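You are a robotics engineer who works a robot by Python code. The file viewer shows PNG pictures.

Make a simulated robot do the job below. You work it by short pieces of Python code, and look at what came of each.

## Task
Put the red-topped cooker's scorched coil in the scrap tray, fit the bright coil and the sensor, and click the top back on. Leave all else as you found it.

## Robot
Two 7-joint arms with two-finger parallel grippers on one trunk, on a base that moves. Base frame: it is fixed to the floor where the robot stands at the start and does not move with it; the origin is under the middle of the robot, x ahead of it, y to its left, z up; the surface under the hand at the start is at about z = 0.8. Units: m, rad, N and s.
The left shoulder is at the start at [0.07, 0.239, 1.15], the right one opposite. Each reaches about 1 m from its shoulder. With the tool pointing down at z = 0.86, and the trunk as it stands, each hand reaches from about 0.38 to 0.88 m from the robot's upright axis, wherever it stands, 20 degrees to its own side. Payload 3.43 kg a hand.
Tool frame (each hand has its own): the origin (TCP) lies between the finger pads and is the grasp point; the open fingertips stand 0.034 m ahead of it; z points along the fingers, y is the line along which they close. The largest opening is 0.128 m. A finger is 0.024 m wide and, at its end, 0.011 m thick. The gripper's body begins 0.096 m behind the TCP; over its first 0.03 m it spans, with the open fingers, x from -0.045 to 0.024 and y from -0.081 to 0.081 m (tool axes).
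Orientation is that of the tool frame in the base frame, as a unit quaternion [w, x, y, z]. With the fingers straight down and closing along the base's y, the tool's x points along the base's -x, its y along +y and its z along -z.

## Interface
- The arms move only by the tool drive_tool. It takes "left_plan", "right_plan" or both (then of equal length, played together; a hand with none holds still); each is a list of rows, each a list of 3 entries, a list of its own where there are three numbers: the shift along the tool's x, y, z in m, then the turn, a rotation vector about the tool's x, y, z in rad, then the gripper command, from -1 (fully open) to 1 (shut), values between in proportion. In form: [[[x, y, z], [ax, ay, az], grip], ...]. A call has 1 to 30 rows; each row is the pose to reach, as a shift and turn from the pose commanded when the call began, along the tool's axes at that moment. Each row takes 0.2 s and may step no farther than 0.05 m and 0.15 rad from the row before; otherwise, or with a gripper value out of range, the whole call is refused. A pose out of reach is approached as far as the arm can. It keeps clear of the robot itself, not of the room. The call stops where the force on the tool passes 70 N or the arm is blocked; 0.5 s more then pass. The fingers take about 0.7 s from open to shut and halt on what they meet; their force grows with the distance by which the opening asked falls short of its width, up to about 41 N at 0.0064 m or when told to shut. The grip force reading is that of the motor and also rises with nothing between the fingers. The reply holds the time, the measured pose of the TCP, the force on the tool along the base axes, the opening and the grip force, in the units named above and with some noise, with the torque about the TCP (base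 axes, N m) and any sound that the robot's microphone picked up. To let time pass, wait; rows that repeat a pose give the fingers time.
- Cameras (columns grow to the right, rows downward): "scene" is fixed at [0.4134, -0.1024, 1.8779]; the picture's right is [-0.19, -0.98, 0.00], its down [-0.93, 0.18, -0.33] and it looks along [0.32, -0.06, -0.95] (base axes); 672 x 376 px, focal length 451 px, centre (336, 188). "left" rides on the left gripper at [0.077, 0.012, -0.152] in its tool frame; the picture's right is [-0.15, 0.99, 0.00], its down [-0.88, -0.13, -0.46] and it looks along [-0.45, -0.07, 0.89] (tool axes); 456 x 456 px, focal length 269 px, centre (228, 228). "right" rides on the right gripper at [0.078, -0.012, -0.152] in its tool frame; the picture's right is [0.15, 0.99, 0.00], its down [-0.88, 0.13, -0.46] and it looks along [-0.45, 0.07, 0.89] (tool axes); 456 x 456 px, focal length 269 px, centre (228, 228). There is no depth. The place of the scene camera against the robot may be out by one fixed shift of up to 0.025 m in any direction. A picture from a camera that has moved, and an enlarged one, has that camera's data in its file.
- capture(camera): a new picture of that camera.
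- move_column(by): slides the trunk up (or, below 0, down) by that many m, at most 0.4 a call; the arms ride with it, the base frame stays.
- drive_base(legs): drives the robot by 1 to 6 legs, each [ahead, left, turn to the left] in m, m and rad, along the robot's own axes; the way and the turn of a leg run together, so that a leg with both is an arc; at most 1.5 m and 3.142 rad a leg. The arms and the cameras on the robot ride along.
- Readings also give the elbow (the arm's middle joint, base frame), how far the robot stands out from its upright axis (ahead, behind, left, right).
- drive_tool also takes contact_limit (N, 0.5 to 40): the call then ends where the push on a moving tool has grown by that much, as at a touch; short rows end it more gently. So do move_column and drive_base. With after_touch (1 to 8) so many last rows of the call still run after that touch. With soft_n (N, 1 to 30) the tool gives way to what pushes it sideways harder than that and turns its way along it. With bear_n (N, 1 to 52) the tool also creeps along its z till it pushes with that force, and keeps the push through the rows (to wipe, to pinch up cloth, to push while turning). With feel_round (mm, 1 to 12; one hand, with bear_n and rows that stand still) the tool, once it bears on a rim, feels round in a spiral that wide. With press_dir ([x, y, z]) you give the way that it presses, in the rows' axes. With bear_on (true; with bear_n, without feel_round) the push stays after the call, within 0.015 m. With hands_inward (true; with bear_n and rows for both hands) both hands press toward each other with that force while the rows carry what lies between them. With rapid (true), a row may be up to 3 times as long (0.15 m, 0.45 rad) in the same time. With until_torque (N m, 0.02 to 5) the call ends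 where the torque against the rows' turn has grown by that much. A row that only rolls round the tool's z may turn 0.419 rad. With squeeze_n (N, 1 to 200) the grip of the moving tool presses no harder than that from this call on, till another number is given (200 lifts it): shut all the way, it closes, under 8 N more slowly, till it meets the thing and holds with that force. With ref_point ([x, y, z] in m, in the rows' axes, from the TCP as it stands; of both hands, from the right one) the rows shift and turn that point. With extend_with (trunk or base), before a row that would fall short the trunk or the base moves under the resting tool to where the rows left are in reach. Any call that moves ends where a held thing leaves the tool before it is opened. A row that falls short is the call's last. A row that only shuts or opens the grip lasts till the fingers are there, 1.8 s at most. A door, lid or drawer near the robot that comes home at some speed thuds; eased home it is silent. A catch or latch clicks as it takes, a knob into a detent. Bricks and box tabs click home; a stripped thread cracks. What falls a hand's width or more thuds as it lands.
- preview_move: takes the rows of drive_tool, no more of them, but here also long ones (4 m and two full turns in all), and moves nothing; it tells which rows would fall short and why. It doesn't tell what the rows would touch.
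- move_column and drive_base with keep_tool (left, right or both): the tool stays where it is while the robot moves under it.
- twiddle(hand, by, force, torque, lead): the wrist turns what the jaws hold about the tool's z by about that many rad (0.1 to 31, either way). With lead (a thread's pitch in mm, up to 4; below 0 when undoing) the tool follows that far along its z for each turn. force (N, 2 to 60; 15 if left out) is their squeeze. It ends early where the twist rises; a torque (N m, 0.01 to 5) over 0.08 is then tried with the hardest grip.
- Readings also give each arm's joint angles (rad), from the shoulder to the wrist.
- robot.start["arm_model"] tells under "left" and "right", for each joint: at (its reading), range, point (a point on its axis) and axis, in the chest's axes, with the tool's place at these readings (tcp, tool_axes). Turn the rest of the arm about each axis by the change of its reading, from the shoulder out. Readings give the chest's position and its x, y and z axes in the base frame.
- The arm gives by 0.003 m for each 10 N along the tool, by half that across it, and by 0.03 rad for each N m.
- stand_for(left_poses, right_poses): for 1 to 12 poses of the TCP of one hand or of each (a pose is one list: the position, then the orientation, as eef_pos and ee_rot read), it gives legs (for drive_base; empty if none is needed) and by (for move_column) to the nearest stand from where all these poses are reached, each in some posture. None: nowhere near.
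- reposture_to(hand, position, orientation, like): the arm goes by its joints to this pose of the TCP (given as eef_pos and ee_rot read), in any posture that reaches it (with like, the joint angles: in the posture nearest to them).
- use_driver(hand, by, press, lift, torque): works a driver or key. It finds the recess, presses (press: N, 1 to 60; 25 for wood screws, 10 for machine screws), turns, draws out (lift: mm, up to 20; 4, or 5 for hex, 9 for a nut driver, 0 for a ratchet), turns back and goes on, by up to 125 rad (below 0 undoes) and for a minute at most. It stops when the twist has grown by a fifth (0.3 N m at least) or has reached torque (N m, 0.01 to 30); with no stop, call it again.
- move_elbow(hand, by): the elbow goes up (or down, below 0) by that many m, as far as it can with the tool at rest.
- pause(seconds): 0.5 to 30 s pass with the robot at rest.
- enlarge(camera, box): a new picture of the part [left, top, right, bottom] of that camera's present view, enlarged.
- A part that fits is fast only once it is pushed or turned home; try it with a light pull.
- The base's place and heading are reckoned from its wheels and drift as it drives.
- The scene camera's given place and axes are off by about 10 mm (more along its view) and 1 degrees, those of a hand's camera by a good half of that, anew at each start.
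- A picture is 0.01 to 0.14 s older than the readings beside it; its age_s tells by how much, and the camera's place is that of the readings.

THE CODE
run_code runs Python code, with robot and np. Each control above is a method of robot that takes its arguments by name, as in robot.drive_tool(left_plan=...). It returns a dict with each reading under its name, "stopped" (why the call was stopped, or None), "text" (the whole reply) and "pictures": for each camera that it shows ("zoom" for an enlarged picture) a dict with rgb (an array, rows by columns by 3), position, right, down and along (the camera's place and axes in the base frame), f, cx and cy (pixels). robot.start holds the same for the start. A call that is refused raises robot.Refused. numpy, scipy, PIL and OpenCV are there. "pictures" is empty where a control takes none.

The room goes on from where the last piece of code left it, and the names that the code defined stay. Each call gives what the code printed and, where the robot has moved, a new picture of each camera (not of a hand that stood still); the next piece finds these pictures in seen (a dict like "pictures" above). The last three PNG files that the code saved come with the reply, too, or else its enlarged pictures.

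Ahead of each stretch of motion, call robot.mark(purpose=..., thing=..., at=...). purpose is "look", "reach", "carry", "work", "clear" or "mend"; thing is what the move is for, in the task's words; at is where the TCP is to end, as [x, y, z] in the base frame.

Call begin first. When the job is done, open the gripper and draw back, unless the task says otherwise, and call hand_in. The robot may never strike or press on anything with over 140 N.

Request:
begin()

```text
The code runs in /workdir/runs/start0.
time_s: 0.0
left_eef_pos: [0.553, 0.1013, 1.1041]
left_ee_rot: [0.0, 0.0, 1.0, 0.001]
left_wrist_force: [-0.4, -0.5, -0.3]
left_wrist_torque: [-0.01, -0.01, 0.0]
left_finger_gap: 0.1278
left_grip_force: 0.1
left_joint angles: [1.915, 0.501, -1.515, 1.796, -1.229, 1.712, -1.812]
left_elbow: [0.4384, 0.4175, 1.2843]
right_eef_pos: [0.4535, -0.2595, 1.032]
right_ee_rot: [-0.002, 0.0, 1.0, 0.0]
right_wrist_force: [-0.5, 0.4, 0.6]
right_wrist_torque: [0.01, -0.01, 0.01]
right_finger_gap: 0.1278
right_grip_force: 0.1
right_joint angles: [1.407, 0.874, -0.962, 2.251, -1.34, 2.009, -1.745]
right_elbow: [0.3656, -0.5515, 1.1209]
trunk travel left (down, up): [-0.63, 0.31]
robot x, y, heading: [-0.0024, -0.0006, -0.003]
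stands out: [0.6, 0.299, 0.482, 0.634]
chest position: [0.0049, -0.0007, 1.1496]
chest axes: [[1.0, 0.0, -0.004], [0.0, 1.0, 0.0007], [0.004, -0.0007, 1.0]]
at 0 s; pictures: scene, right, left
```

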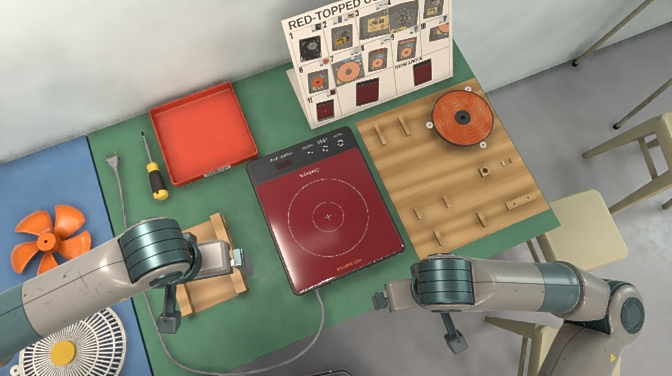

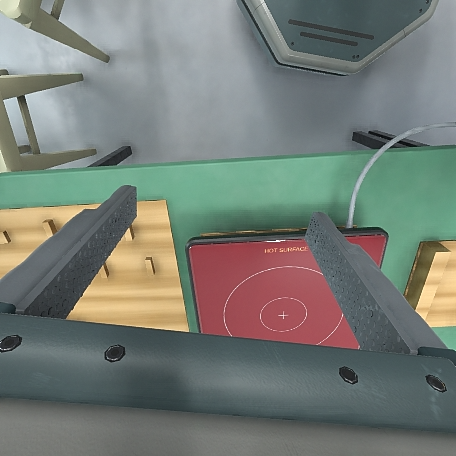

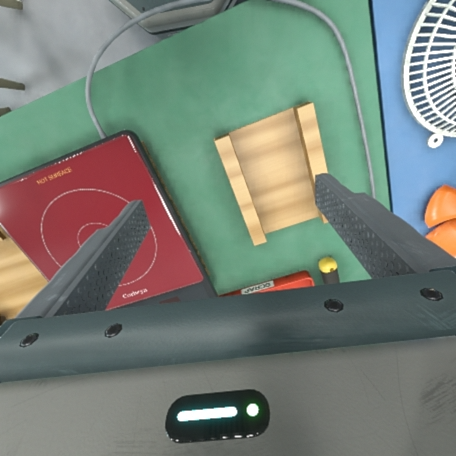

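```python
from PIL import Image
def zoom(cam, box, name):
    r = robot.enlarge(camera=cam, box=box)
    p = r['pictures']['zoom']
    Image.fromarray(p['rgb']).save(name)
    print(name, p['rgb'].shape, p['f'], p['cx'], p['cy'])
    return p
z1 = zoom('scene',[275,0,465,130],'card.png')
z2 = zoom('scene',[350,70,560,260],'board.png')
z3 = zoom('scene',[235,115,425,305],'cooker.png')
print(robot.start.keys())
print({k:v for k,v in robot.start['pictures']['scene'].items() if k!='rgb'})
```

```text
card.png (376, 672, 3) 1305.0 237.7 543.8
board.png (376, 672, 3) 892.9 100.5 233.5
cooker.png (376, 672, 3) 892.9 347.9 144.5
dict_keys(['stopped', 'text', 'time_s', 'left_eef_pos', 'left_ee_rot', 'left_wrist_force', 'left_wrist_torque', 'left_finger_gap', 'left_grip_force', 'left_joint angles', 'left_elbow', 'right_eef_pos', 'right_ee_rot', 'right_wrist_force', 'right_wrist_torque', 'right_finger_gap', 'right_grip_force', 'right_joint angles', 'right_elbow', 'trunk travel left (down, up)', 'robot x, y, heading', 'stands out', 'chest position', 'chest axes', 'pictures', 'arm_model'])
{'position': array([ 0.4134, -0.1024,  1.8779]), 'right': array([-0.1861, -0.9825,  0.    ]), 'down': array([-0.9286,  0.1759, -0.3268]), 'along': array([ 0.3211, -0.0608, -0.9451]), 'f': 451.2, 'cx': 336.0, 'cy': 188.0, 'age_s': 0.087}
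at 0 s; pictures: card.png, board.png, cooker.png
```

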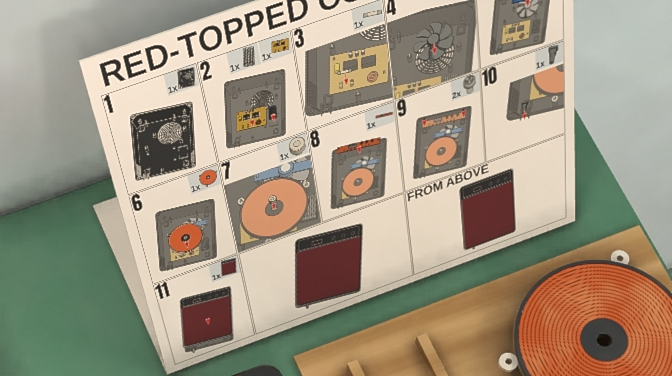

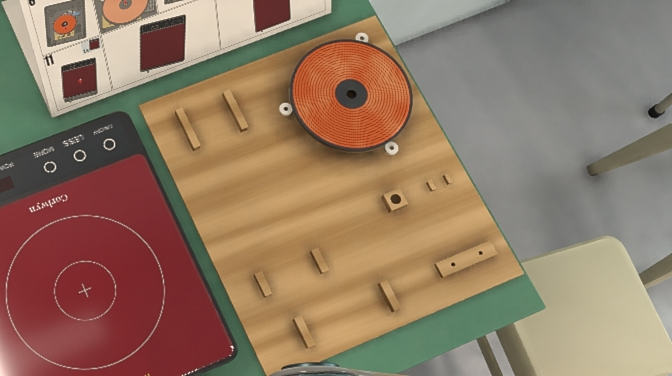

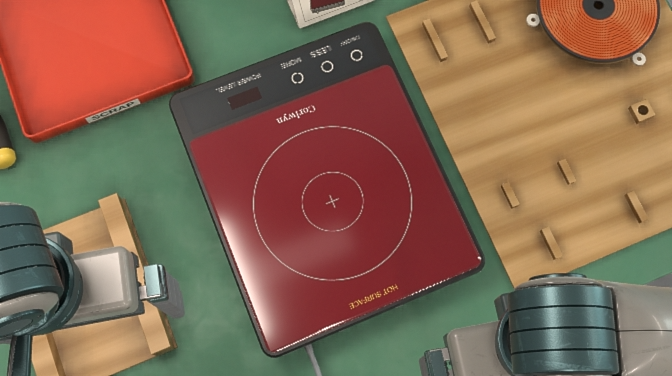

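```python
z1 = zoom('scene',[296,45,396,101],'card.png')
z2 = zoom('scene',[290,10,390,66],'card2.png')
z3 = zoom('scene',[365,0,465,66],'card3.png')
```

```text
card.png (376, 672, 3) 3029.5 268.9 960.1
card2.png (376, 672, 3) 3029.5 309.1 1195.1
card3.png (376, 672, 3) 2570.5 -114.1 1071.0
at 0 s; pictures: card.png, card2.png, card3.png
```

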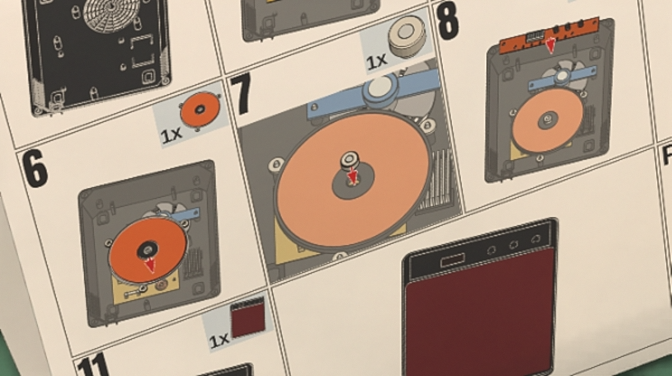

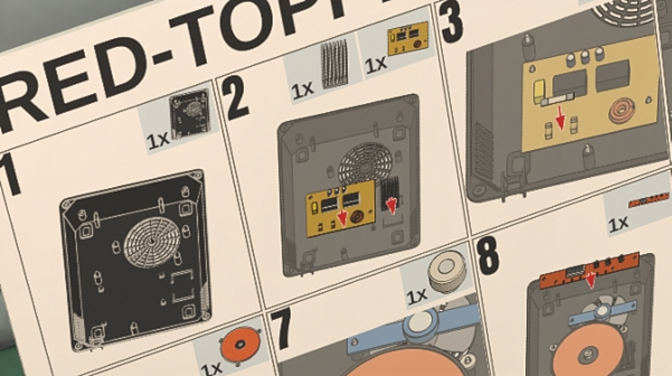

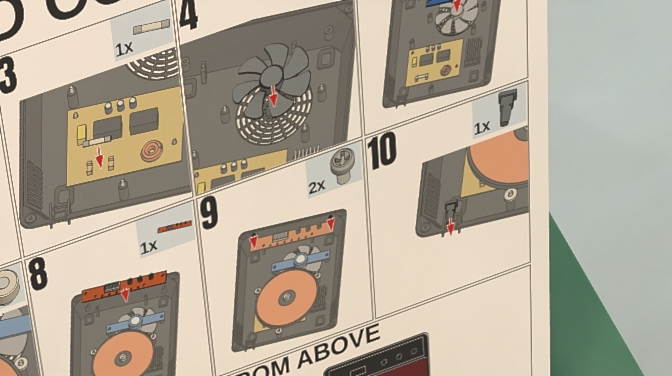

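```python
z1 = zoom('right',[170,190,410,360],'a.png')
z2 = zoom('left',[0,110,230,340],'b.png')
z3 = zoom('left',[190,90,360,260],'c.png')
```

```text
a.png (456, 456, 3) 510.6 110.2 138.7
b.png (456, 456, 3) 532.8 452.0 233.9
c.png (456, 456, 3) 720.8 101.9 370.2
at 0 s; pictures: a.png, b.png, c.png
```

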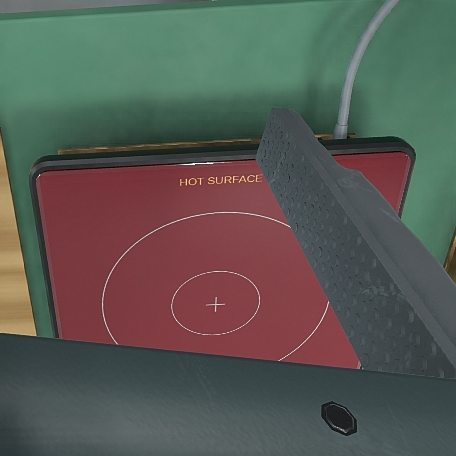

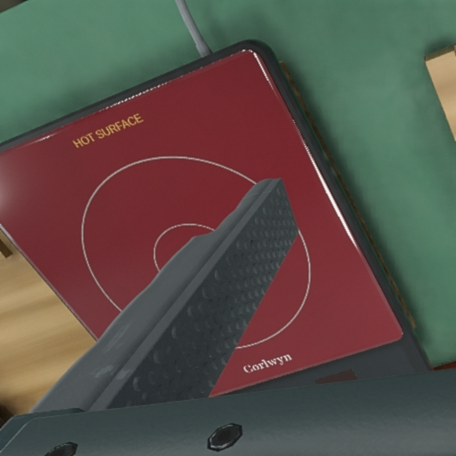

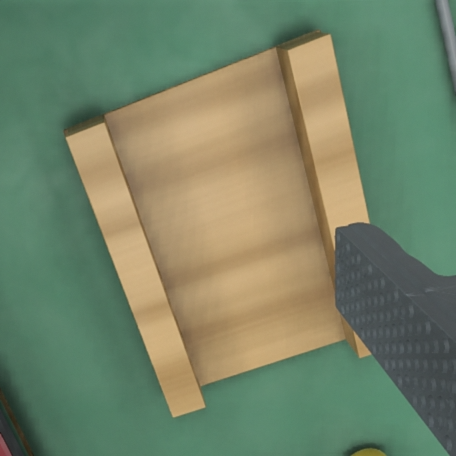

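```python
from scipy.spatial.transform import Rotation as Rot
S=robot.start['pictures']
def ray(p,u,v):
    d = np.array(p['along'])+np.array(p['right'])*(u-p['cx'])/p['f']+np.array(p['down'])*(v-p['cy'])/p['f']
    return np.array(p['position']), d/np.linalg.norm(d)
def onz(p,u,v,z):
    o,d=ray(p,u,v); return o+d*(z-o[2])/d[2]
def tri(*obs):
    A=np.zeros((3,3));b=np.zeros(3);rs=[]
    for p,u,v in obs:
        o,d=ray(p,u,v);M=np.eye(3)-np.outer(d,d);A+=M;b+=M@o;rs.append((o,M))
    x=np.linalg.solve(A,b)
    return x,[round(float(np.linalg.norm(M@(x-o))),4) for o,M in rs]
def proj(p,x):
    d=np.array(x)-np.array(p['position']);z=d@p['along']
    return np.array([p['cx']+p['f']*(d@p['right'])/z,p['cy']+p['f']*(d@p['down'])/z])
np.set_printoptions(precision=4,suppress=True)
zr,zl,zl2=z1,z2,z3
zs=zoom('scene',[235,115,425,305],'cooker.png')
print('cross',tri((zs,332.5,201.5),(zr,216,304)))
print('corner near-left red',tri((zs,271,352),(zr,410,153),(zl,252,50)))
print('corner near-left red',tri((zr,410,153),(zl,252,50)))
print('H',tri((zr,182,183),(zl,77,144)), tri((zs,396,288),(zr,182,183),(zl,77,144)))
print('E',tri((zr,259,178),(zl,139,119)), tri((zs,351,306),(zr,259,178),(zl,139,119)))
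za=zoom('scene',[240,140,340,200],'a.png')
zb=zoom('scene',[280,240,380,300],'b.png')
zc=zoom('right',[180,220,260,300],'c.png')
```

```text
cooker.png (376, 672, 3) 892.9 347.9 144.5
cross (array([ 0.6933, -0.1344,  0.8506]), [0.0033, 0.0033])
corner near-left red (array([ 0.5203, -0.0363,  0.8639]), [0.0137, 0.0036, 0.0102])
corner near-left red (array([ 0.5129, -0.0359,  0.8656]), [0.0031, 0.0031])
H (array([ 0.5601, -0.1903,  0.8651]), [0.004, 0.004]) (array([ 0.5673, -0.1903,  0.8617]), [0.0108, 0.0007, 0.0102])
E (array([ 0.5485, -0.1357,  0.8645]), [0.0037, 0.0037]) (array([ 0.5559, -0.1354,  0.8615]), [0.0117, 0.0017, 0.0102])
a.png (376, 672, 3) 2827.5 624.3 300.8
b.png (376, 672, 3) 2827.5 373.6 -325.9
c.png (456, 456, 3) 1531.7 273.6 45.6
at 0 s; pictures: a.png, b.png, c.png
```

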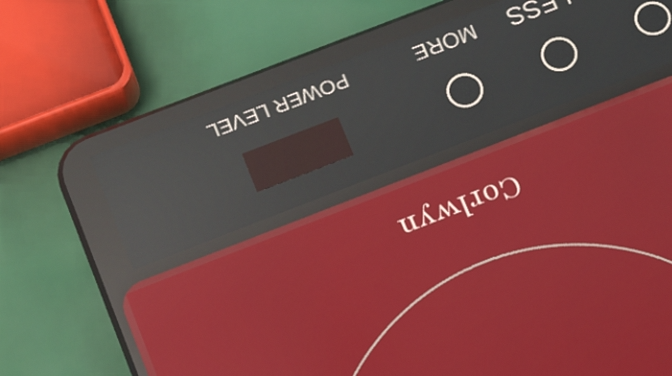

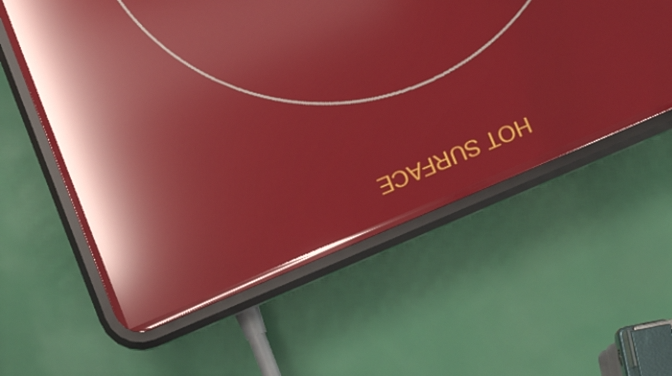

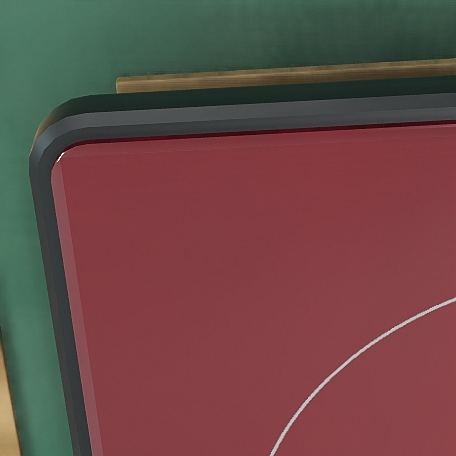

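```python
sc=S['scene'];L=S['left'];R_=S['right']
for n,(u,v) in dict(FL=(166,92),FR=(374,19),NR=(488,266),NL=(268,361),cross=(332.5,201.5)).items():
    print('top',n,onz(zs,u,v,0.86))
print('R NR',onz(zr,26,158,0.86),'NL',onz(zr,419,138,0.86),'cross',onz(zr,216,304,0.863))
print('L NL',onz(zl,263,34,0.86), 'FLred',onz(zl,402,339,.863),'NLred',onz(zl,254,47,.863))
for n,(u,v) in dict(a=(66,137),b=(103,123),c=(173,417),d=(205,407),e=(286,49),f=(331,35),g=(359,357)).items():
    print('rest',n,onz(zl2,u,v,0.83),onz(zl2,u,v,0.85))
print('rest tri', tri((zs,117,194),(zl2,173,417)), tri((zs,175,347),(zl2,66,137)))
for n,(u,v) in dict(a=(149,108),b=(230,81),c=(259,156),d=(174,186)).items():
    print('tray',n,onz(sc,u,v,0.83))
print('coil',onz(sc,463,117,0.83))
print('sensor holder',onz(sc,485,171.5,0.83))
print('driver',onz(sc,142,131,0.81),onz(sc,161,198,0.81))
print('plug',onz(sc,112,158,0.81))
za=zoom('scene',[160,200,280,330],'a.png')
zb=zoom('scene',[415,80,515,155],'b.png')
zc=zoom('scene',[90,70,270,210],'c.png')
```

```text
top FL [0.8681 0.0394 0.86  ]
top FR [ 0.9185 -0.2317  0.86  ]
top NR [ 0.5837 -0.2989  0.86  ]
top NL [ 0.5253 -0.0331  0.86  ]
top cross [ 0.6927 -0.1368  0.86  ]
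R NR [ 0.5631 -0.3064  0.86  ] NL [ 0.506  -0.0309  0.86  ] cross [ 0.6791 -0.1372  0.863 ]
L NL [ 0.5012 -0.0259  0.86  ] FLred [0.7753 0.0212 0.863 ] NLred [ 0.5084 -0.0337  0.863 ]
rest a [0.5406 0.0815 0.83  ] [0.5375 0.083  0.85  ]
rest b [0.5361 0.1035 0.83  ] [0.5333 0.1039 0.85  ]
rest c [0.7339 0.1232 0.83  ] [0.7218 0.1226 0.85  ]
rest d [0.7292 0.1456 0.83  ] [0.7173 0.144  0.85  ]
rest e [0.5126 0.2069 0.83  ] [0.5109 0.2025 0.85  ]
rest f [0.5092 0.231  0.83  ] [0.5076 0.2254 0.85  ]
rest g [0.706  0.2488 0.83  ] [0.6952 0.2424 0.85  ]
rest tri (array([0.7785, 0.1288, 0.7619]), [0.0048, 0.0048]) (array([0.559 , 0.0786, 0.7847]), [0.0115, 0.0115])
tray a [1.0783 0.2699 0.83  ]
tray b [1.12   0.0526 0.83  ]
tray c [0.8893 0.0049 0.83  ]
tray d [0.8487 0.2209 0.83  ]
coil [ 0.8998 -0.5304  0.83  ]
sensor holder [ 0.7431 -0.5422  0.83  ]
driver [1.0259 0.2986 0.81  ] [0.8313 0.2611 0.81  ]
plug [0.963  0.3779 0.81  ]
a.png (376, 672, 3) 1305.0 671.5 -34.7
b.png (376, 672, 3) 2262.0 -310.7 541.4
c.png (376, 672, 3) 1211.8 755.0 316.9
at 0 s; pictures: a.png, b.png, c.png
```

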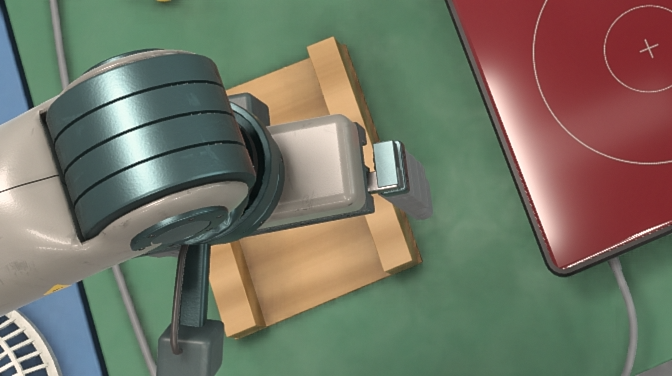

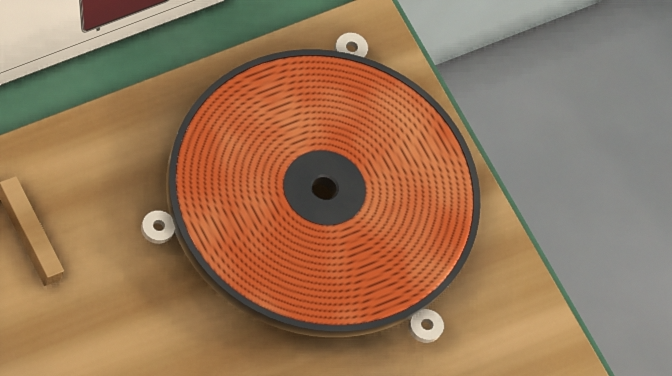

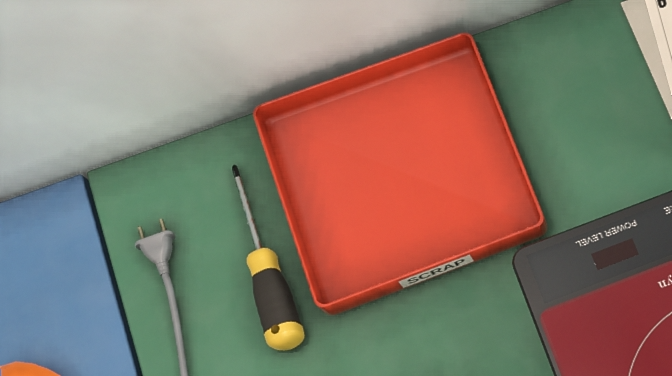

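```python
def bright(p,name,g=0.55,s=2):
    im=(255*(p['rgb']/255.)**g).astype(np.uint8)
    Image.fromarray(im).resize((im.shape[1]*s,im.shape[0]*s),Image.BICUBIC).save(name)
za=zoom('right',[322,195,398,271],'a.png');bright(za,'a.png')
zb=zoom('left',[90,110,166,186],'b.png');bright(zb,'b.png')
zc=zoom('scene',[423,90,503,150],'c.png');bright(zc,'c.png',0.7)
```

```text
a.png (456, 456, 3) 1612.3 -564.0 198.0
b.png (456, 456, 3) 1612.3 828.0 708.0
c.png (376, 672, 3) 2827.5 -459.9 614.1
at 0 s; pictures: a.png, b.png, c.png
```

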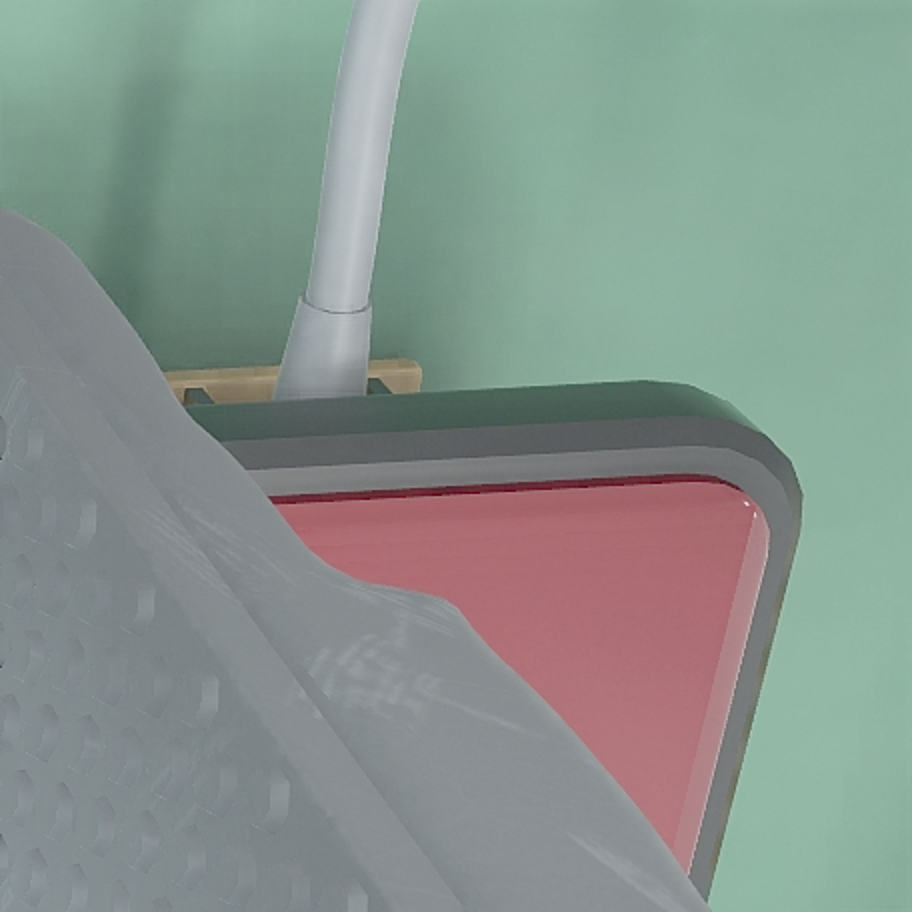

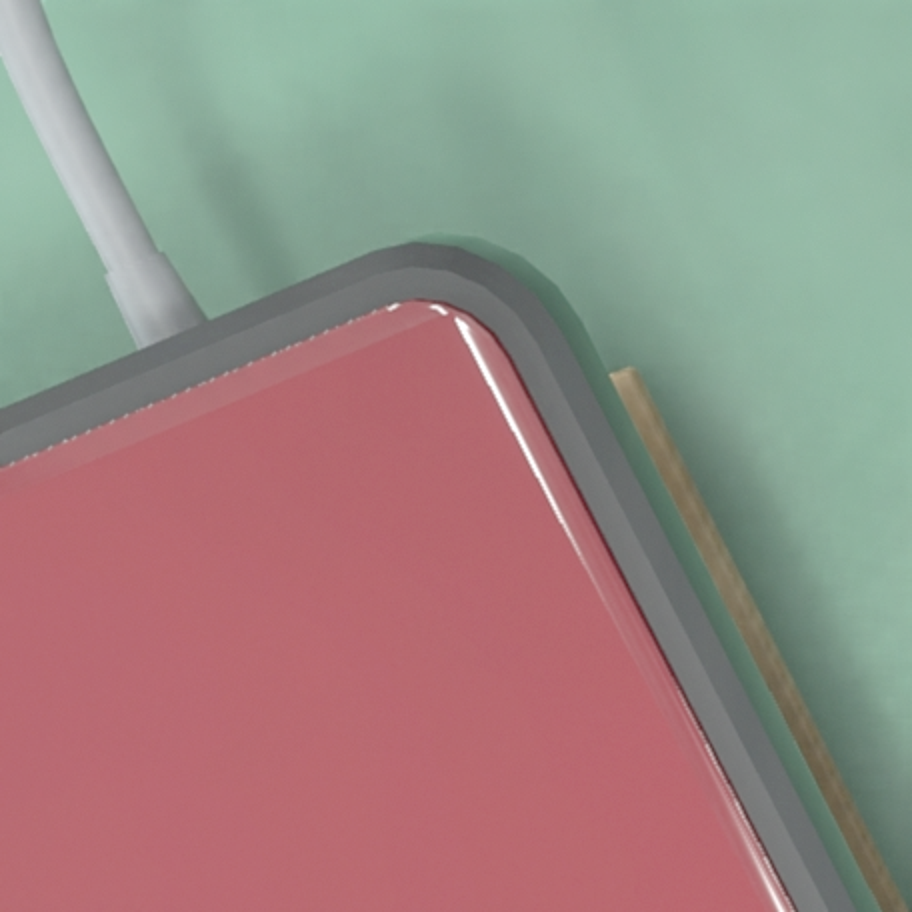

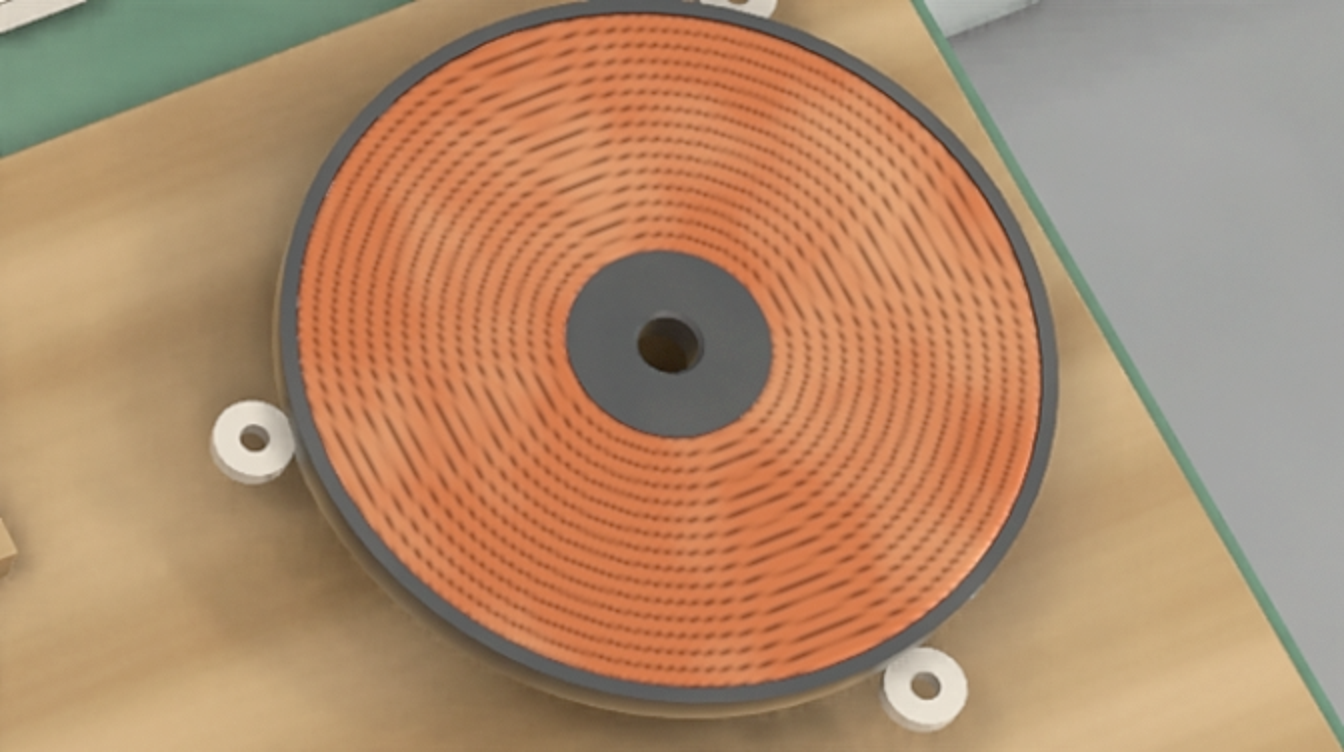

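```python
import cv2, json
am=robot.start['arm_model']
for h in ('left','right'):
    print(h, am[h])
def Rq(q): return Rot.from_quat([q[1],q[2],q[3],q[0]]).as_matrix()
def qR(R):
    q=Rot.from_matrix(R).as_quat(); return [float(q[3]),float(q[0]),float(q[1]),float(q[2])]
st=robot.start
Rr=Rq(st['right_ee_rot']);pr=np.array(st['right_eef_pos'])
im=cv2.resize((255*(R_['rgb']/255.)**.6).astype(np.uint8),None,fx=2,fy=2,interpolation=cv2.INTER_CUBIC)
for sy in(-1,1):
  for z in (0.034,0,-0.034,-0.07):
    pts=[proj(R_,pr+Rr@np.array([x,sy*y,z]))*2 for x,y in((-.012,.064),(.012,.064),(.012,.075),(-.012,.075))]
    cv2.polylines(im,[np.int32(pts)],True,(255,255,0),1)
Image.fromarray(im).save('a.png')
print('table edge',onz(R_,0,173,0.8),onz(R_,455,145,0.8))
print('base front',onz(R_,280,68,0.1),onz(R_,350,75,0.1),onz(R_,280,62,0.3))
print('legs',onz(R_,128,150,0.0),onz(R_,356,136,0.0))
zc=zoom('scene',[415,80,515,155],'b.png')
c=onz(zc,324,188,0.84)
for u,v in((158.5,225),(352,46),(427,324)):
    e=onz(zc,u,v,0.835);d=e-c;print(e,np.hypot(*d[:2]),np.degrees(np.arctan2(d[1],d[0])))
```

```text
left {'at': [1.91375, 0.50039, -1.5146, 1.79507, -1.22854, 1.71287, -1.81252], 'range': [[-1.15192, 2.96706], [-0.40143, 2.56563], [-2.56563, 2.56563], [0.03491, 2.51327], [-2.86234, 2.86234], [-2.00713, 2.00713], [-3.00197, 3.00197]], 'point': [[0.0654, 0.1641, 0.0005], [0.0654, 0.2402, 0.0005], [0.1714, 0.3019, 0.0388], [0.4329, 0.4172, 0.1352], [0.4878, 0.3227, 0.1618], [0.5421, 0.1028, 0.1949], [0.5425, 0.1027, 0.1399]], 'axis': [[0.0, -1.0, 0.0007], [-0.3401, 0.0006, 0.9404], [-0.8251, -0.48, -0.2981], [0.3649, -0.0499, -0.9297], [-0.237, 0.9607, -0.1445], [0.9706, 0.2405, 0.007], [-0.0075, 0.0011, 1.0]], 'slides': [False, False, False, False, False, False, False], 'tcp': [0.5438, 0.1025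, -0.0411], 'tool_axes': [[-1.0, -0.0012, -0.0075], [-0.0012, 1.0, -0.0011], [0.0075, -0.0011, -1.0]]}
right {'at': [1.40691, 0.87406, -0.96133, 2.25113, -1.34059, 2.0094, -1.74603], 'range': [[-1.15192, 2.96706], [-0.40143, 2.56563], [-2.56563, 2.56563], [0.03491, 2.51327], [-2.86234, 2.86234], [-2.00713, 2.00713], [-3.00197, 3.00197]], 'point': [[0.0654, -0.1625, 0.0007], [0.0654, -0.2387, 0.0008], [0.1468, -0.3373, -0.0123], [0.36, -0.5501, -0.0276], [0.4074, -0.4627, 0.0252], [0.4428, -0.2586, 0.1225], [0.4432, -0.2586, 0.0675]], 'axis': [[0.0, -1.0, 0.0007], [-0.1591, -0.0007, -0.9873], [0.6335, -0.767, -0.1016], [-0.303, -0.3668, 0.8796], [0.155, 0.8917, 0.4252], [-0.9846, 0.1745, -0.007], [0.007, -0.0006, -1.0]], 'slides': [False, False, False, False, False, False, False], 'tcp': [0.4445, -0.2587, -0.1135], 'tool_axes': [[-1.0, 0.0001, -0.007], [0.0001, 1.0, -0.0006], [0.007, -0.0006, -1.0]]}
table edge [ 0.5285 -0.5844  0.8   ] [0.3953 0.0486 0.8   ]
base front [ 0.2782 -0.1041  0.1   ] [0.263  0.1439 0.1   ] [ 0.282  -0.1385  0.3   ]
legs [ 0.6618 -0.6655 -0.    ] [0.4633 0.2854 0.    ]
b.png (376, 672, 3) 2262.0 -310.7 541.4
[ 0.8916 -0.4377  0.835 ] 0.08721202494822303 91.56325623839865
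[ 0.9745 -0.5646  0.835 ] 0.08976384463258077 -26.255965505892036
[ 0.8125 -0.5568  0.835 ] 0.08749009068854244 -158.61709303536284
at 0 s; pictures: a.png, b.png
```

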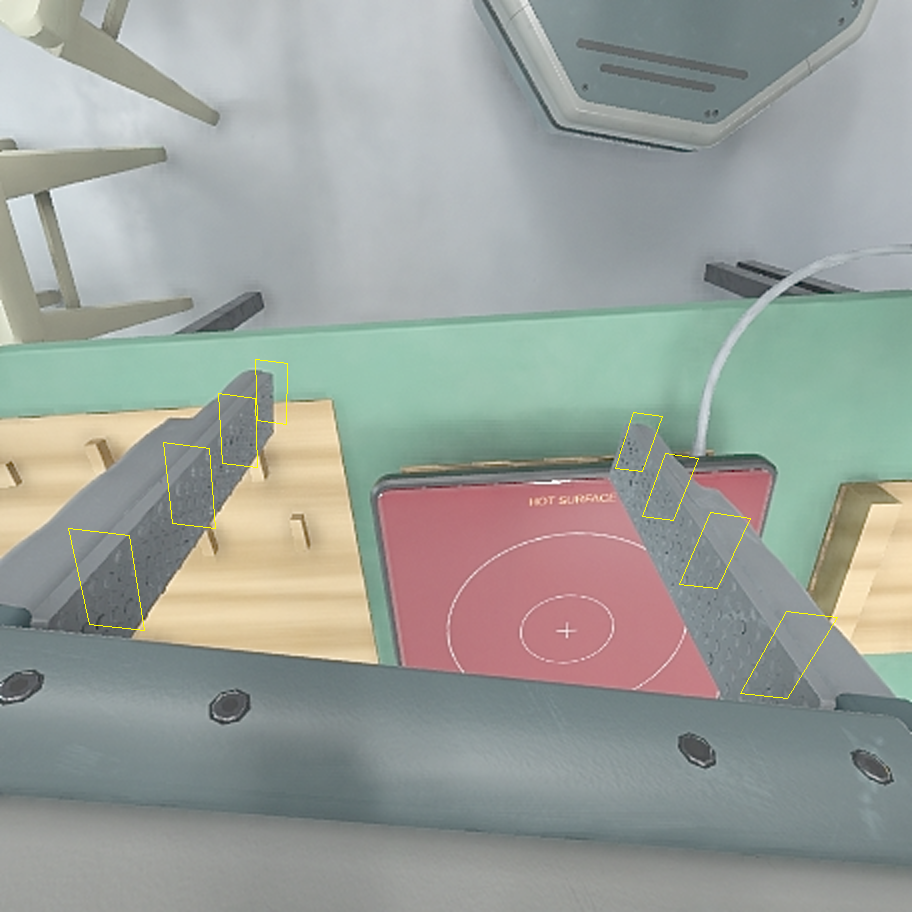

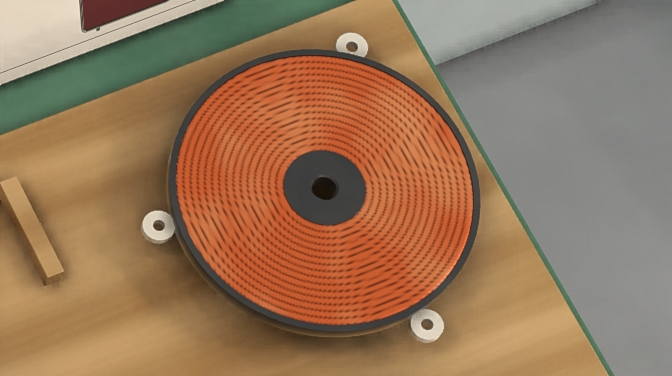

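```python
TH=np.radians(11.8)
U=np.array([np.cos(TH),np.sin(TH),0]);V=np.array([-np.sin(TH),np.cos(TH),0]);Z=np.array([0,0,1.])
def W(u,v,z): return U*u+V*v+Z*z
def T(p): return np.array([np.dot(p,U),np.dot(p,V),p[2]])
def Rdown(az,tilt=0):
    # tool x points along azimuth az (deg, table frame); tilt>0: tips lean away from +x
    a=np.radians(az)+TH;t=np.radians(tilt)
    o=np.array([np.cos(a),np.sin(a),0])
    z=-Z*np.cos(t)-o*np.sin(t);x=o*np.cos(t)-Z*np.sin(t)
    return np.column_stack([x,np.cross(z,x),z])
def pair(c,half,z,az=0,tilt=8):
    a=np.radians(az+90)+TH;o=np.array([np.cos(a),np.sin(a),0]);c=W(c[0],c[1],z)
    return (c+o*half,Rdown(az+90,tilt)),(c-o*half,Rdown(az-90,tilt))
def fk(h,q):
    m=am[h];R=np.eye(3);t=np.zeros(3);pts=[]
    for i in range(7):
        p=np.array(m['point'][i]);a=np.array(m['axis'][i])
        pts.append(R@p+t)
        Ri=Rot.from_rotvec(a/np.linalg.norm(a)*(q[i]-m['at'][i])).as_matrix()
        t=t+R@(p-Ri@p);R=R@Ri
    return R@np.array(m['tcp'])+t,R@np.array(m['tool_axes']).T,pts
from scipy.optimize import least_squares
def ik(h,p,R,stand,q0=None):
    # stand: u,v,heading(deg,table),chest z
    Rb=Rot.from_euler('z',TH+np.radians(stand[2])).as_matrix();o=W(stand[0],stand[1],stand[3])+Rb@np.array([.007,0,0])
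    pl=Rb.T@(p-o);Rl=Rb.T@R;rg=np.array(am[h]['range']);mid=rg.mean(1);hw=(rg[:,1]-rg[:,0])/2
    def f(q):
        a,b,_=fk(h,q);return np.r_[(a-pl)*10,Rot.from_matrix(b.T@Rl).as_rotvec()*2,0.02*((q-mid)/hw)**4]
    q0=np.clip(am[h]['at'] if q0 is None else q0,rg[:,0]+.01,rg[:,1]-.01)
    s=least_squares(f,q0,bounds=(rg[:,0],rg[:,1]))
    return s.x,np.linalg.norm(s.fun[:6])/10,float(np.min(hw-abs(s.x-mid))),T(Rb@fk(h,s.x)[2][3]+o)
keys=dict(top=pair((.663,-.271),.152,.865),topup=pair((.663,-.271),.152,.96),rest=pair((.64,.036),.152,.865),coil=pair((.64,-.271),.095,.87,0,12),tray=pair((.96,-.063),.095,.85,0,12),new=pair((.75,-.698),.095,.86,20,12))
for stand in[(0.18,-.25,0,1.15),(0.15,-.15,0,1.15),(0.15,-.42,0,1.15)]:
    print(stand)
    for k,(l,r) in keys.items():
        a=ik('left',*l,stand);b=ik('right',*r,stand)
        print(' ',k,'L',a[0].round(2),round(a[1],3),round(a[2],2),a[3].round(2),'R',b[0].round(2),round(b[1],3),round(b[2],2),b[3].round(2))
P=lambda x:[float(a) for a in x[0]]+qR(x[1])
for ks in (['top','rest','coil','tray','new'],['top','rest','coil','tray'],['top','rest','coil','new']):
    r=robot.stand_for(left_poses=[P(keys[k][0]) for k in ks],right_poses=[P(keys[k][1]) for k in ks]);print(ks,r['text'])
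```

```text
(0.18, -0.25, 0, 1.15)
  top L [ 2.17  0.34 -2.57  2.24 -1.63  0.53 -3.  ] 0.017 0.0 [0.61 0.12 1.36] R [ 2.16  0.48 -2.57  2.29 -1.73  0.61 -3.  ] 0.024 0.0 [ 0.59 -0.67  1.34]
  topup L [ 1.48  0.65 -1.32  2.25 -1.57  1.68 -3.  ] 0.032 0.0 [0.61 0.22 1.13] R [ 1.62  0.76 -1.49  2.31 -1.57  1.56 -3.  ] 0.045 0.0 [ 0.58 -0.76  1.17]
  rest L [ 2.12  1.09 -2.57  2.42 -2.1   1.17 -3.  ] 0.115 0.0 [0.45 0.36 1.24] R [ 1.61  0.05 -1.76  1.85 -1.61  1.24 -2.91] 0.0 0.09 [ 0.68 -0.48  1.16]
  coil L [ 2.08  0.36 -2.38  2.24 -1.58  0.61 -3.  ] 0.005 0.0 [0.62 0.12 1.33] R [ 2.18  0.36 -2.57  2.29 -1.63  0.46 -3.  ] 0.009 0.0 [ 0.6  -0.62  1.36]
  tray L [ 1.94  0.54 -2.57  1.66 -2.03  0.42 -3.  ] 0.122 0.0 [0.61 0.2  1.26] R [ 1.84 -0.05 -2.38  1.35 -1.57  0.51 -3.  ] 0.101 0.0 [ 0.67 -0.45  1.24]
  new L [ 1.43 -0.4  -1.57  1.07 -1.77  1.29 -2.89] 0.016 0.0 [ 0.63 -0.21  1.1 ] R [ 1.3   0.73 -2.57  0.03 -2.86 -1.87 -2.59] 0.144 0.0 [ 0.56 -0.76  1.04]
(0.15, -0.15, 0, 1.15)
  top L [ 1.91  0.32 -2.16  2.05 -1.57  0.88 -3.  ] 0.017 0.0 [0.62 0.2  1.27] R [ 2.13  0.72 -2.57  2.3  -1.91  0.79 -3.  ] 0.058 0.0 [ 0.52 -0.66  1.31]
  topup L [ 1.59  0.44 -1.47  2.06 -1.57  1.54 -3.  ] 0.024 0.0 [0.62 0.24 1.16] R [ 2.37  0.71 -2.57  2.37 -1.75  0.83 -3.  ] 0.077 0.0 [ 0.48 -0.66  1.37]
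  rest L [ 2.13  0.89 -2.57  2.37 -2.    0.94 -3.  ] 0.076 0.0 [0.48 0.41 1.28] R [ 1.73  0.26 -1.91  1.98 -1.57  1.1  -3.  ] 0.003 0.0 [ 0.64 -0.47  1.21]
  coil L [ 1.78  0.3  -1.97  2.02 -1.57  0.98 -3.  ] 0.005 0.0 [0.63 0.19 1.23] R [ 2.15  0.65 -2.57  2.32 -1.84  0.66 -3.  ] 0.04 0.0 [ 0.53 -0.63  1.32]
  tray L [ 1.92  0.35 -2.57  1.56 -1.88  0.37 -3.  ] 0.117 0.0 [0.62 0.22 1.27] R [ 1.91  0.04 -2.57  1.42 -1.62  0.33 -3.  ] 0.109 0.0 [ 0.64 -0.39  1.27]
  new L [ 1.38 -0.4  -1.57  1.04 -1.83  1.04 -2.9 ] 0.087 0.0 [ 0.6  -0.11  1.08] R [ 1.31  0.82 -2.57  0.03 -2.86 -1.69 -2.72] 0.124 0.0 [ 0.51 -0.69  1.05]
(0.15, -0.42, 0, 1.15)
  top L [ 2.13  0.78 -2.57  2.31 -1.95  0.84 -3.  ] 0.067 0.0 [0.5  0.11 1.3 ] R [ 1.84  0.3  -2.06  2.01 -1.57  0.97 -3.  ] 0.015 0.0 [ 0.63 -0.76  1.25]
  topup L [ 2.37  0.77 -2.57  2.38 -1.78  0.89 -3.  ] 0.085 0.0 [0.46 0.11 1.36] R [ 1.58  0.38 -1.47  2.01 -1.57  1.54 -3.  ] 0.02 0.0 [ 0.63 -0.79  1.16]
  rest L [ 2.05  1.28 -2.57  2.18 -2.35  1.21 -3.  ] 0.192 0.0 [0.36 0.23 1.19] R [ 1.58 -0.33 -1.74  1.32 -1.57  1.25 -3.  ] 0.014 0.0 [ 0.62 -0.49  1.15]
  coil L [ 2.15  0.72 -2.57  2.34 -1.89  0.71 -3.  ] 0.048 0.0 [0.52 0.09 1.31] R [ 1.73  0.25 -1.91  1.97 -1.57  1.03 -3.  ] 0.003 0.0 [ 0.64 -0.74  1.21]
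  tray L [ 1.85  0.78 -2.57  1.49 -2.34  0.26 -3.  ] 0.159 0.0 [0.53 0.11 1.21] R [ 1.68 -0.3  -2.23  0.96 -1.57  0.61 -3.  ] 0.127 0.0 [ 0.62 -0.51  1.18]
  new L [ 1.55 -0.05 -1.72  1.46 -1.63  1.22 -2.84] 0.0 0.17 [ 0.65 -0.23  1.14] R [ 2.    0.84 -2.57  2.09 -2.38  0.69 -3.  ] 0.153 0.0 [ 0.5  -0.97  1.25]
['top', 'rest', 'coil', 'tray', 'new'] legs: [[0.375, -0.15, 0.0]]
by: 0.2
['top', 'rest', 'coil', 'tray'] legs: [[0.3, 0.0, 0.0], [0.0, 0.0, 0.262]]
by: 0.1
['top', 'rest', 'coil', 'new'] legs: [[0.3, -0.3, 0.0]]
by: 0.1
at 0 s; pictures: scene
```

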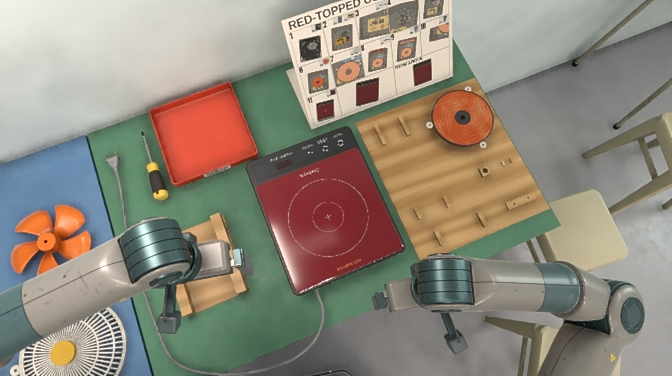

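```python
def pair(c,half,z,az=0,tilt=8):
    a=np.radians(az+90)+TH;o=np.array([np.cos(a),np.sin(a),0]);c=W(c[0],c[1],z)
    return (c+o*half,Rdown(az-90,-tilt)),(c-o*half,Rdown(az+90,-tilt))
keys=dict(top=pair((.663,-.271),.152,.865),topup=pair((.663,-.271),.152,.96),rest=pair((.64,.036),.152,.865),coil=pair((.64,-.271),.095,.87,0,14),tray=pair((.96,-.063),.095,.85,0,14),new=pair((.75,-.698),.095,.86,20,14))
for stand in[(0.05,-.12,0,1.2),(0.1,-.15,0,1.2),(0.2,-.25,0,1.2),(0.2,-.25,0,1.3),(0.18,-.15,0,1.25),(0.15,-.42,0,1.25)]:
    print(stand)
    for k,(l,r) in keys.items():
        q0=[1.5,.5,-1.3,1.9,-1.4,1.5,-.5]
        a=ik('left',*l,stand,q0);b=ik('right',*r,stand,q0)
        print(' ',k,'L',a[0].round(2),round(a[1],3),round(a[2],2),a[3].round(2),'R',b[0].round(2),round(b[1],3),round(b[2],2),b[3].round(2))
for ks in (['top','rest'],['top','rest','coil','tray','new'],['top','rest','coil','tray'],['top','rest','coil','new']):
    r=robot.stand_for(left_poses=[P(keys[k][0]) for k in ks],right_poses=[P(keys[k][1]) for k in ks]);print(ks,r['text'])
```

```text
(0.05, -0.12, 0, 1.2)
  top L [ 1.46  0.32 -1.69  1.58 -1.63  1.29 -0.3 ] 0.0 0.72 [0.54 0.22 1.15] R [ 1.41  0.9  -1.62  1.7  -1.59  1.32 -0.78] 0.0 0.69 [ 0.41 -0.67  1.15]
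  topup L [ 1.65  0.32 -1.71  1.62 -1.46  1.32 -0.29] 0.0 0.69 [0.54 0.23 1.23] R [ 1.64  0.91 -1.69  1.73 -1.44  1.4  -0.77] 0.0 0.61 [ 0.41 -0.68  1.22]
  rest L [ 1.4   0.95 -1.61  1.78 -1.61  1.32 -0.74] 0.0 0.69 [0.4  0.45 1.15] R [ 1.46  0.33 -1.7   1.66 -1.65  1.28 -0.23] 0.0 0.72 [ 0.54 -0.47  1.15]
  coil L [ 1.43  0.27 -1.65  1.62 -1.66  1.23 -0.22] 0.0 0.67 [0.54 0.2  1.14] R [ 1.37  0.89 -1.57  1.8  -1.57  1.26 -0.68] 0.0 0.71 [ 0.41 -0.67  1.14]
  tray L [ 1.4   0.04 -1.49  0.17 -1.45  1.2  -1.47] 0.052 0.14 [0.55 0.1  1.13] R [ 1.4  -0.1  -1.46  0.17 -1.51  1.14 -1.33] 0.06 0.14 [ 0.54 -0.29  1.13]
  new L [ 1.29 -0.4  -1.57  0.84 -1.9   0.83  0.06] 0.129 0.0 [ 0.49 -0.08  1.1 ] R [ 1.39  0.69 -1.49  0.17 -1.43  1.44 -2.44] 0.047 0.14 [ 0.47 -0.61  1.14]
(0.1, -0.15, 0, 1.2)
  top L [ 1.46  0.42 -1.7   1.8  -1.68  1.29 -0.18] 0.0 0.71 [0.57 0.24 1.15] R [ 1.4   0.93 -1.62  1.89 -1.65  1.31 -0.61] 0.0 0.62 [ 0.45 -0.71  1.15]
  topup L [ 1.66  0.43 -1.71  1.84 -1.49  1.31 -0.17] 0.0 0.68 [0.57 0.24 1.23] R [ 1.64  0.94 -1.68  1.93 -1.47  1.39 -0.6 ] 0.0 0.58 [ 0.45 -0.72  1.22]
  rest L [ 1.36  1.08 -1.58  1.93 -1.64  1.32 -0.73] 0.0 0.59 [0.4  0.45 1.15] R [ 1.46  0.29 -1.72  1.79 -1.7   1.28 -0.06] 0.0 0.69 [ 0.59 -0.48  1.15]
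  coil L [ 1.42  0.36 -1.66  1.83 -1.72  1.23 -0.09] 0.0 0.68 [0.58 0.21 1.14] R [ 1.35  0.9  -1.57  1.98 -1.64  1.26 -0.51] 0.0 0.53 [ 0.46 -0.7   1.14]
  tray L [ 1.4   0.07 -1.45  0.18 -1.46  1.33 -1.51] 0.019 0.14 [0.6  0.09 1.13] R [ 1.4  -0.14 -1.46  0.17 -1.5   1.24 -1.29] 0.032 0.14 [ 0.59 -0.3   1.13]
  new L [ 1.29 -0.4  -1.57  0.91 -1.9   0.94  0.13] 0.094 0.0 [ 0.54 -0.11  1.1 ] R [ 1.38  0.69 -1.48  0.18 -1.42  1.58 -2.45] 0.01 0.14 [ 0.52 -0.64  1.14]
(0.2, -0.25, 0, 1.2)
  top L [ 1.41  0.71 -1.7   2.21 -1.79  1.32 -0.06] 0.0 0.31 [0.61 0.25 1.14] R [ 1.39  0.82 -1.67  2.23 -1.79  1.33 -0.15] 0.0 0.29 [ 0.58 -0.78  1.14]
  topup L [ 1.65  0.72 -1.7   2.25 -1.56  1.33 -0.04] 0.0 0.27 [0.62 0.25 1.23] R [ 1.64  0.83 -1.69  2.27 -1.55  1.35 -0.14] 0.0 0.25 [ 0.58 -0.78  1.22]
  rest L [ 1.12  1.41 -1.37  2.1  -1.64  1.31 -0.9 ] 0.0 0.42 [0.37 0.41 1.16] R [ 1.46  0.05 -1.74  1.87 -1.77  1.3   0.28] 0.0 0.45 [ 0.7  -0.48  1.15]
  coil L [ 1.37  0.64 -1.66  2.25 -1.84  1.27  0.06] 0.0 0.26 [0.63 0.22 1.13] R [ 1.34  0.75 -1.63  2.28 -1.82  1.28 -0.03] 0.0 0.23 [ 0.6  -0.76  1.12]
  tray L [ 1.4   0.57 -1.58  0.99 -1.41  1.31 -1.2 ] 0.0 0.69 [0.64 0.2  1.14] R [ 1.39 -0.11 -1.56  0.61 -1.5   1.28 -0.89] 0.0 0.3 [ 0.69 -0.41  1.13]
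  new L [ 1.3  -0.4  -1.57  1.1  -1.91  1.28  0.29] 0.01 0.0 [ 0.64 -0.21  1.1 ] R [ 1.37  1.15 -1.59  1.33 -1.36  1.41 -1.79] 0.0 0.6 [ 0.47 -0.87  1.16]
(0.2, -0.25, 0, 1.3)
  top L [ 1.17  0.69 -1.67  2.09 -2.    1.29 -0.12] 0.0 0.42 [0.59 0.24 1.16] R [ 1.14  0.8  -1.64  2.11 -1.99  1.28 -0.22] 0.0 0.4 [ 0.57 -0.77  1.17]
  topup L [ 1.4   0.71 -1.7   2.2  -1.8   1.32 -0.06] 0.0 0.31 [0.61 0.25 1.24] R [ 1.38  0.82 -1.67  2.22 -1.8   1.32 -0.16] 0.0 0.29 [ 0.58 -0.78  1.24]
  rest L [ 0.85  1.33 -1.32  1.99 -1.79  1.15 -0.92] 0.0 0.53 [0.38 0.4  1.22] R [ 1.24  0.05 -1.77  1.77 -1.97  1.3   0.21] 0.0 0.46 [ 0.68 -0.48  1.16]
  coil L [ 1.12  0.63 -1.64  2.14 -2.05  1.25 -0.03] 0.0 0.38 [0.6  0.21 1.14] R [ 1.09  0.73 -1.6   2.16 -2.03  1.24 -0.12] 0.0 0.35 [ 0.57 -0.75  1.14]
  tray L [ 1.23  0.49 -1.5   0.81 -1.48  1.23 -1.31] 0.0 0.78 [0.64 0.16 1.17] R [ 1.25 -0.28 -1.49  0.19 -1.57  1.18 -1.16] 0.003 0.12 [ 0.66 -0.34  1.18]
  new L [ 1.1  -0.4  -1.57  1.   -2.09  1.2   0.21] 0.015 0.0 [ 0.61 -0.21  1.13] R [ 1.13  1.07 -1.48  1.2  -1.41  1.29 -1.87] 0.0 0.72 [ 0.48 -0.85  1.21]
(0.18, -0.15, 0, 1.25)
  top L [ 1.34  0.45 -1.73  2.01 -1.87  1.29  0.03] 0.0 0.5 [0.64 0.25 1.16] R [ 1.21  1.02 -1.57  2.1  -1.82  1.28 -0.48] 0.0 0.41 [ 0.49 -0.74  1.16]
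  topup L [ 1.56  0.45 -1.72  2.08 -1.67  1.3   0.07] 0.0 0.43 [0.65 0.25 1.24] R [ 1.48  1.05 -1.63  2.18 -1.63  1.36 -0.45] 0.0 0.33 [ 0.49 -0.75  1.23]
  rest L [ 1.13  1.18 -1.49  2.13 -1.8   1.27 -0.62] 0.0 0.39 [0.43 0.47 1.17] R [ 1.35  0.29 -1.76  1.98 -1.88  1.29  0.16] 0.0 0.53 [ 0.66 -0.48  1.16]
  coil L [ 1.3   0.38 -1.7   2.03 -1.92  1.24  0.12] 0.0 0.48 [0.65 0.22 1.14] R [ 1.16  0.98 -1.53  2.19 -1.84  1.23 -0.37] 0.0 0.33 [ 0.5  -0.73  1.15]
  tray L [ 1.32  0.36 -1.54  0.82 -1.48  1.26 -1.15] 0.0 0.74 [0.65 0.21 1.15] R [ 1.32  0.04 -1.54  0.62 -1.52  1.25 -1.03] 0.0 0.44 [ 0.67 -0.37  1.15]
  new L [ 1.16 -0.4  -1.57  1.04 -2.06  1.    0.25] 0.082 0.0 [ 0.6  -0.11  1.1 ] R [ 1.27  1.02 -1.55  0.81 -1.31  1.43 -2.19] 0.0 0.57 [ 0.49 -0.74  1.18]
(0.15, -0.42, 0, 1.25)
  top L [ 1.23  1.03 -1.56  2.   -1.77  1.27 -0.6 ] 0.0 0.52 [0.46 0.17 1.17] R [ 1.35  0.38 -1.72  1.88 -1.83  1.28 -0.03] 0.0 0.63 [ 0.62 -0.79  1.16]
  topup L [ 1.48  1.07 -1.63  2.07 -1.59  1.36 -0.58] 0.0 0.44 [0.46 0.18 1.23] R [ 1.56  0.38 -1.72  1.95 -1.64  1.29  0.  ] 0.0 0.56 [ 0.63 -0.79  1.24]
  rest L [ 1.02  1.39 -1.33  1.54 -1.51  1.25 -1.47] 0.0 0.76 [0.32 0.24 1.2 ] R [ 1.27 -0.35 -1.64  1.17 -1.83  1.35 -0.04] 0.0 0.05 [ 0.6  -0.48  1.13]
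  coil L [ 1.17  1.   -1.51  2.09 -1.77  1.22 -0.5 ] 0.0 0.43 [0.46 0.16 1.15] R [ 1.31  0.31 -1.69  1.9  -1.88  1.22  0.05] 0.0 0.61 [ 0.63 -0.76  1.14]
  tray L [ 1.32  0.42 -1.44  0.17 -1.41  1.33 -1.86] 0.023 0.14 [ 0.62 -0.04  1.16] R [ 1.3  -0.4  -1.57  0.28 -1.58  0.95 -0.91] 0.077 0.0 [ 0.59 -0.46  1.15]
  new L [ 1.31 -0.03 -1.67  1.41 -1.88  1.21  0.27] 0.0 0.37 [ 0.63 -0.23  1.14] R [ 1.29  0.9  -1.57  1.41 -1.46  1.3  -1.46] 0.0 0.71 [ 0.5  -0.97  1.17]
['top', 'rest'] legs: [[0.075, 0.075, 0.0]]
by: 0.0
['top', 'rest', 'coil', 'tray', 'new'] legs: [[0.45, -0.225, 0.0], [0.0, 0.0, 0.262]]
by: 0.2
['top', 'rest', 'coil', 'tray'] legs: [[0.3, 0.0, 0.0], [0.0, 0.0, 0.262]]
by: 0.1
['top', 'rest', 'coil', 'new'] legs: [[0.3, -0.3, 0.0]]
by: 0.1
at 0 s; pictures: scene
```

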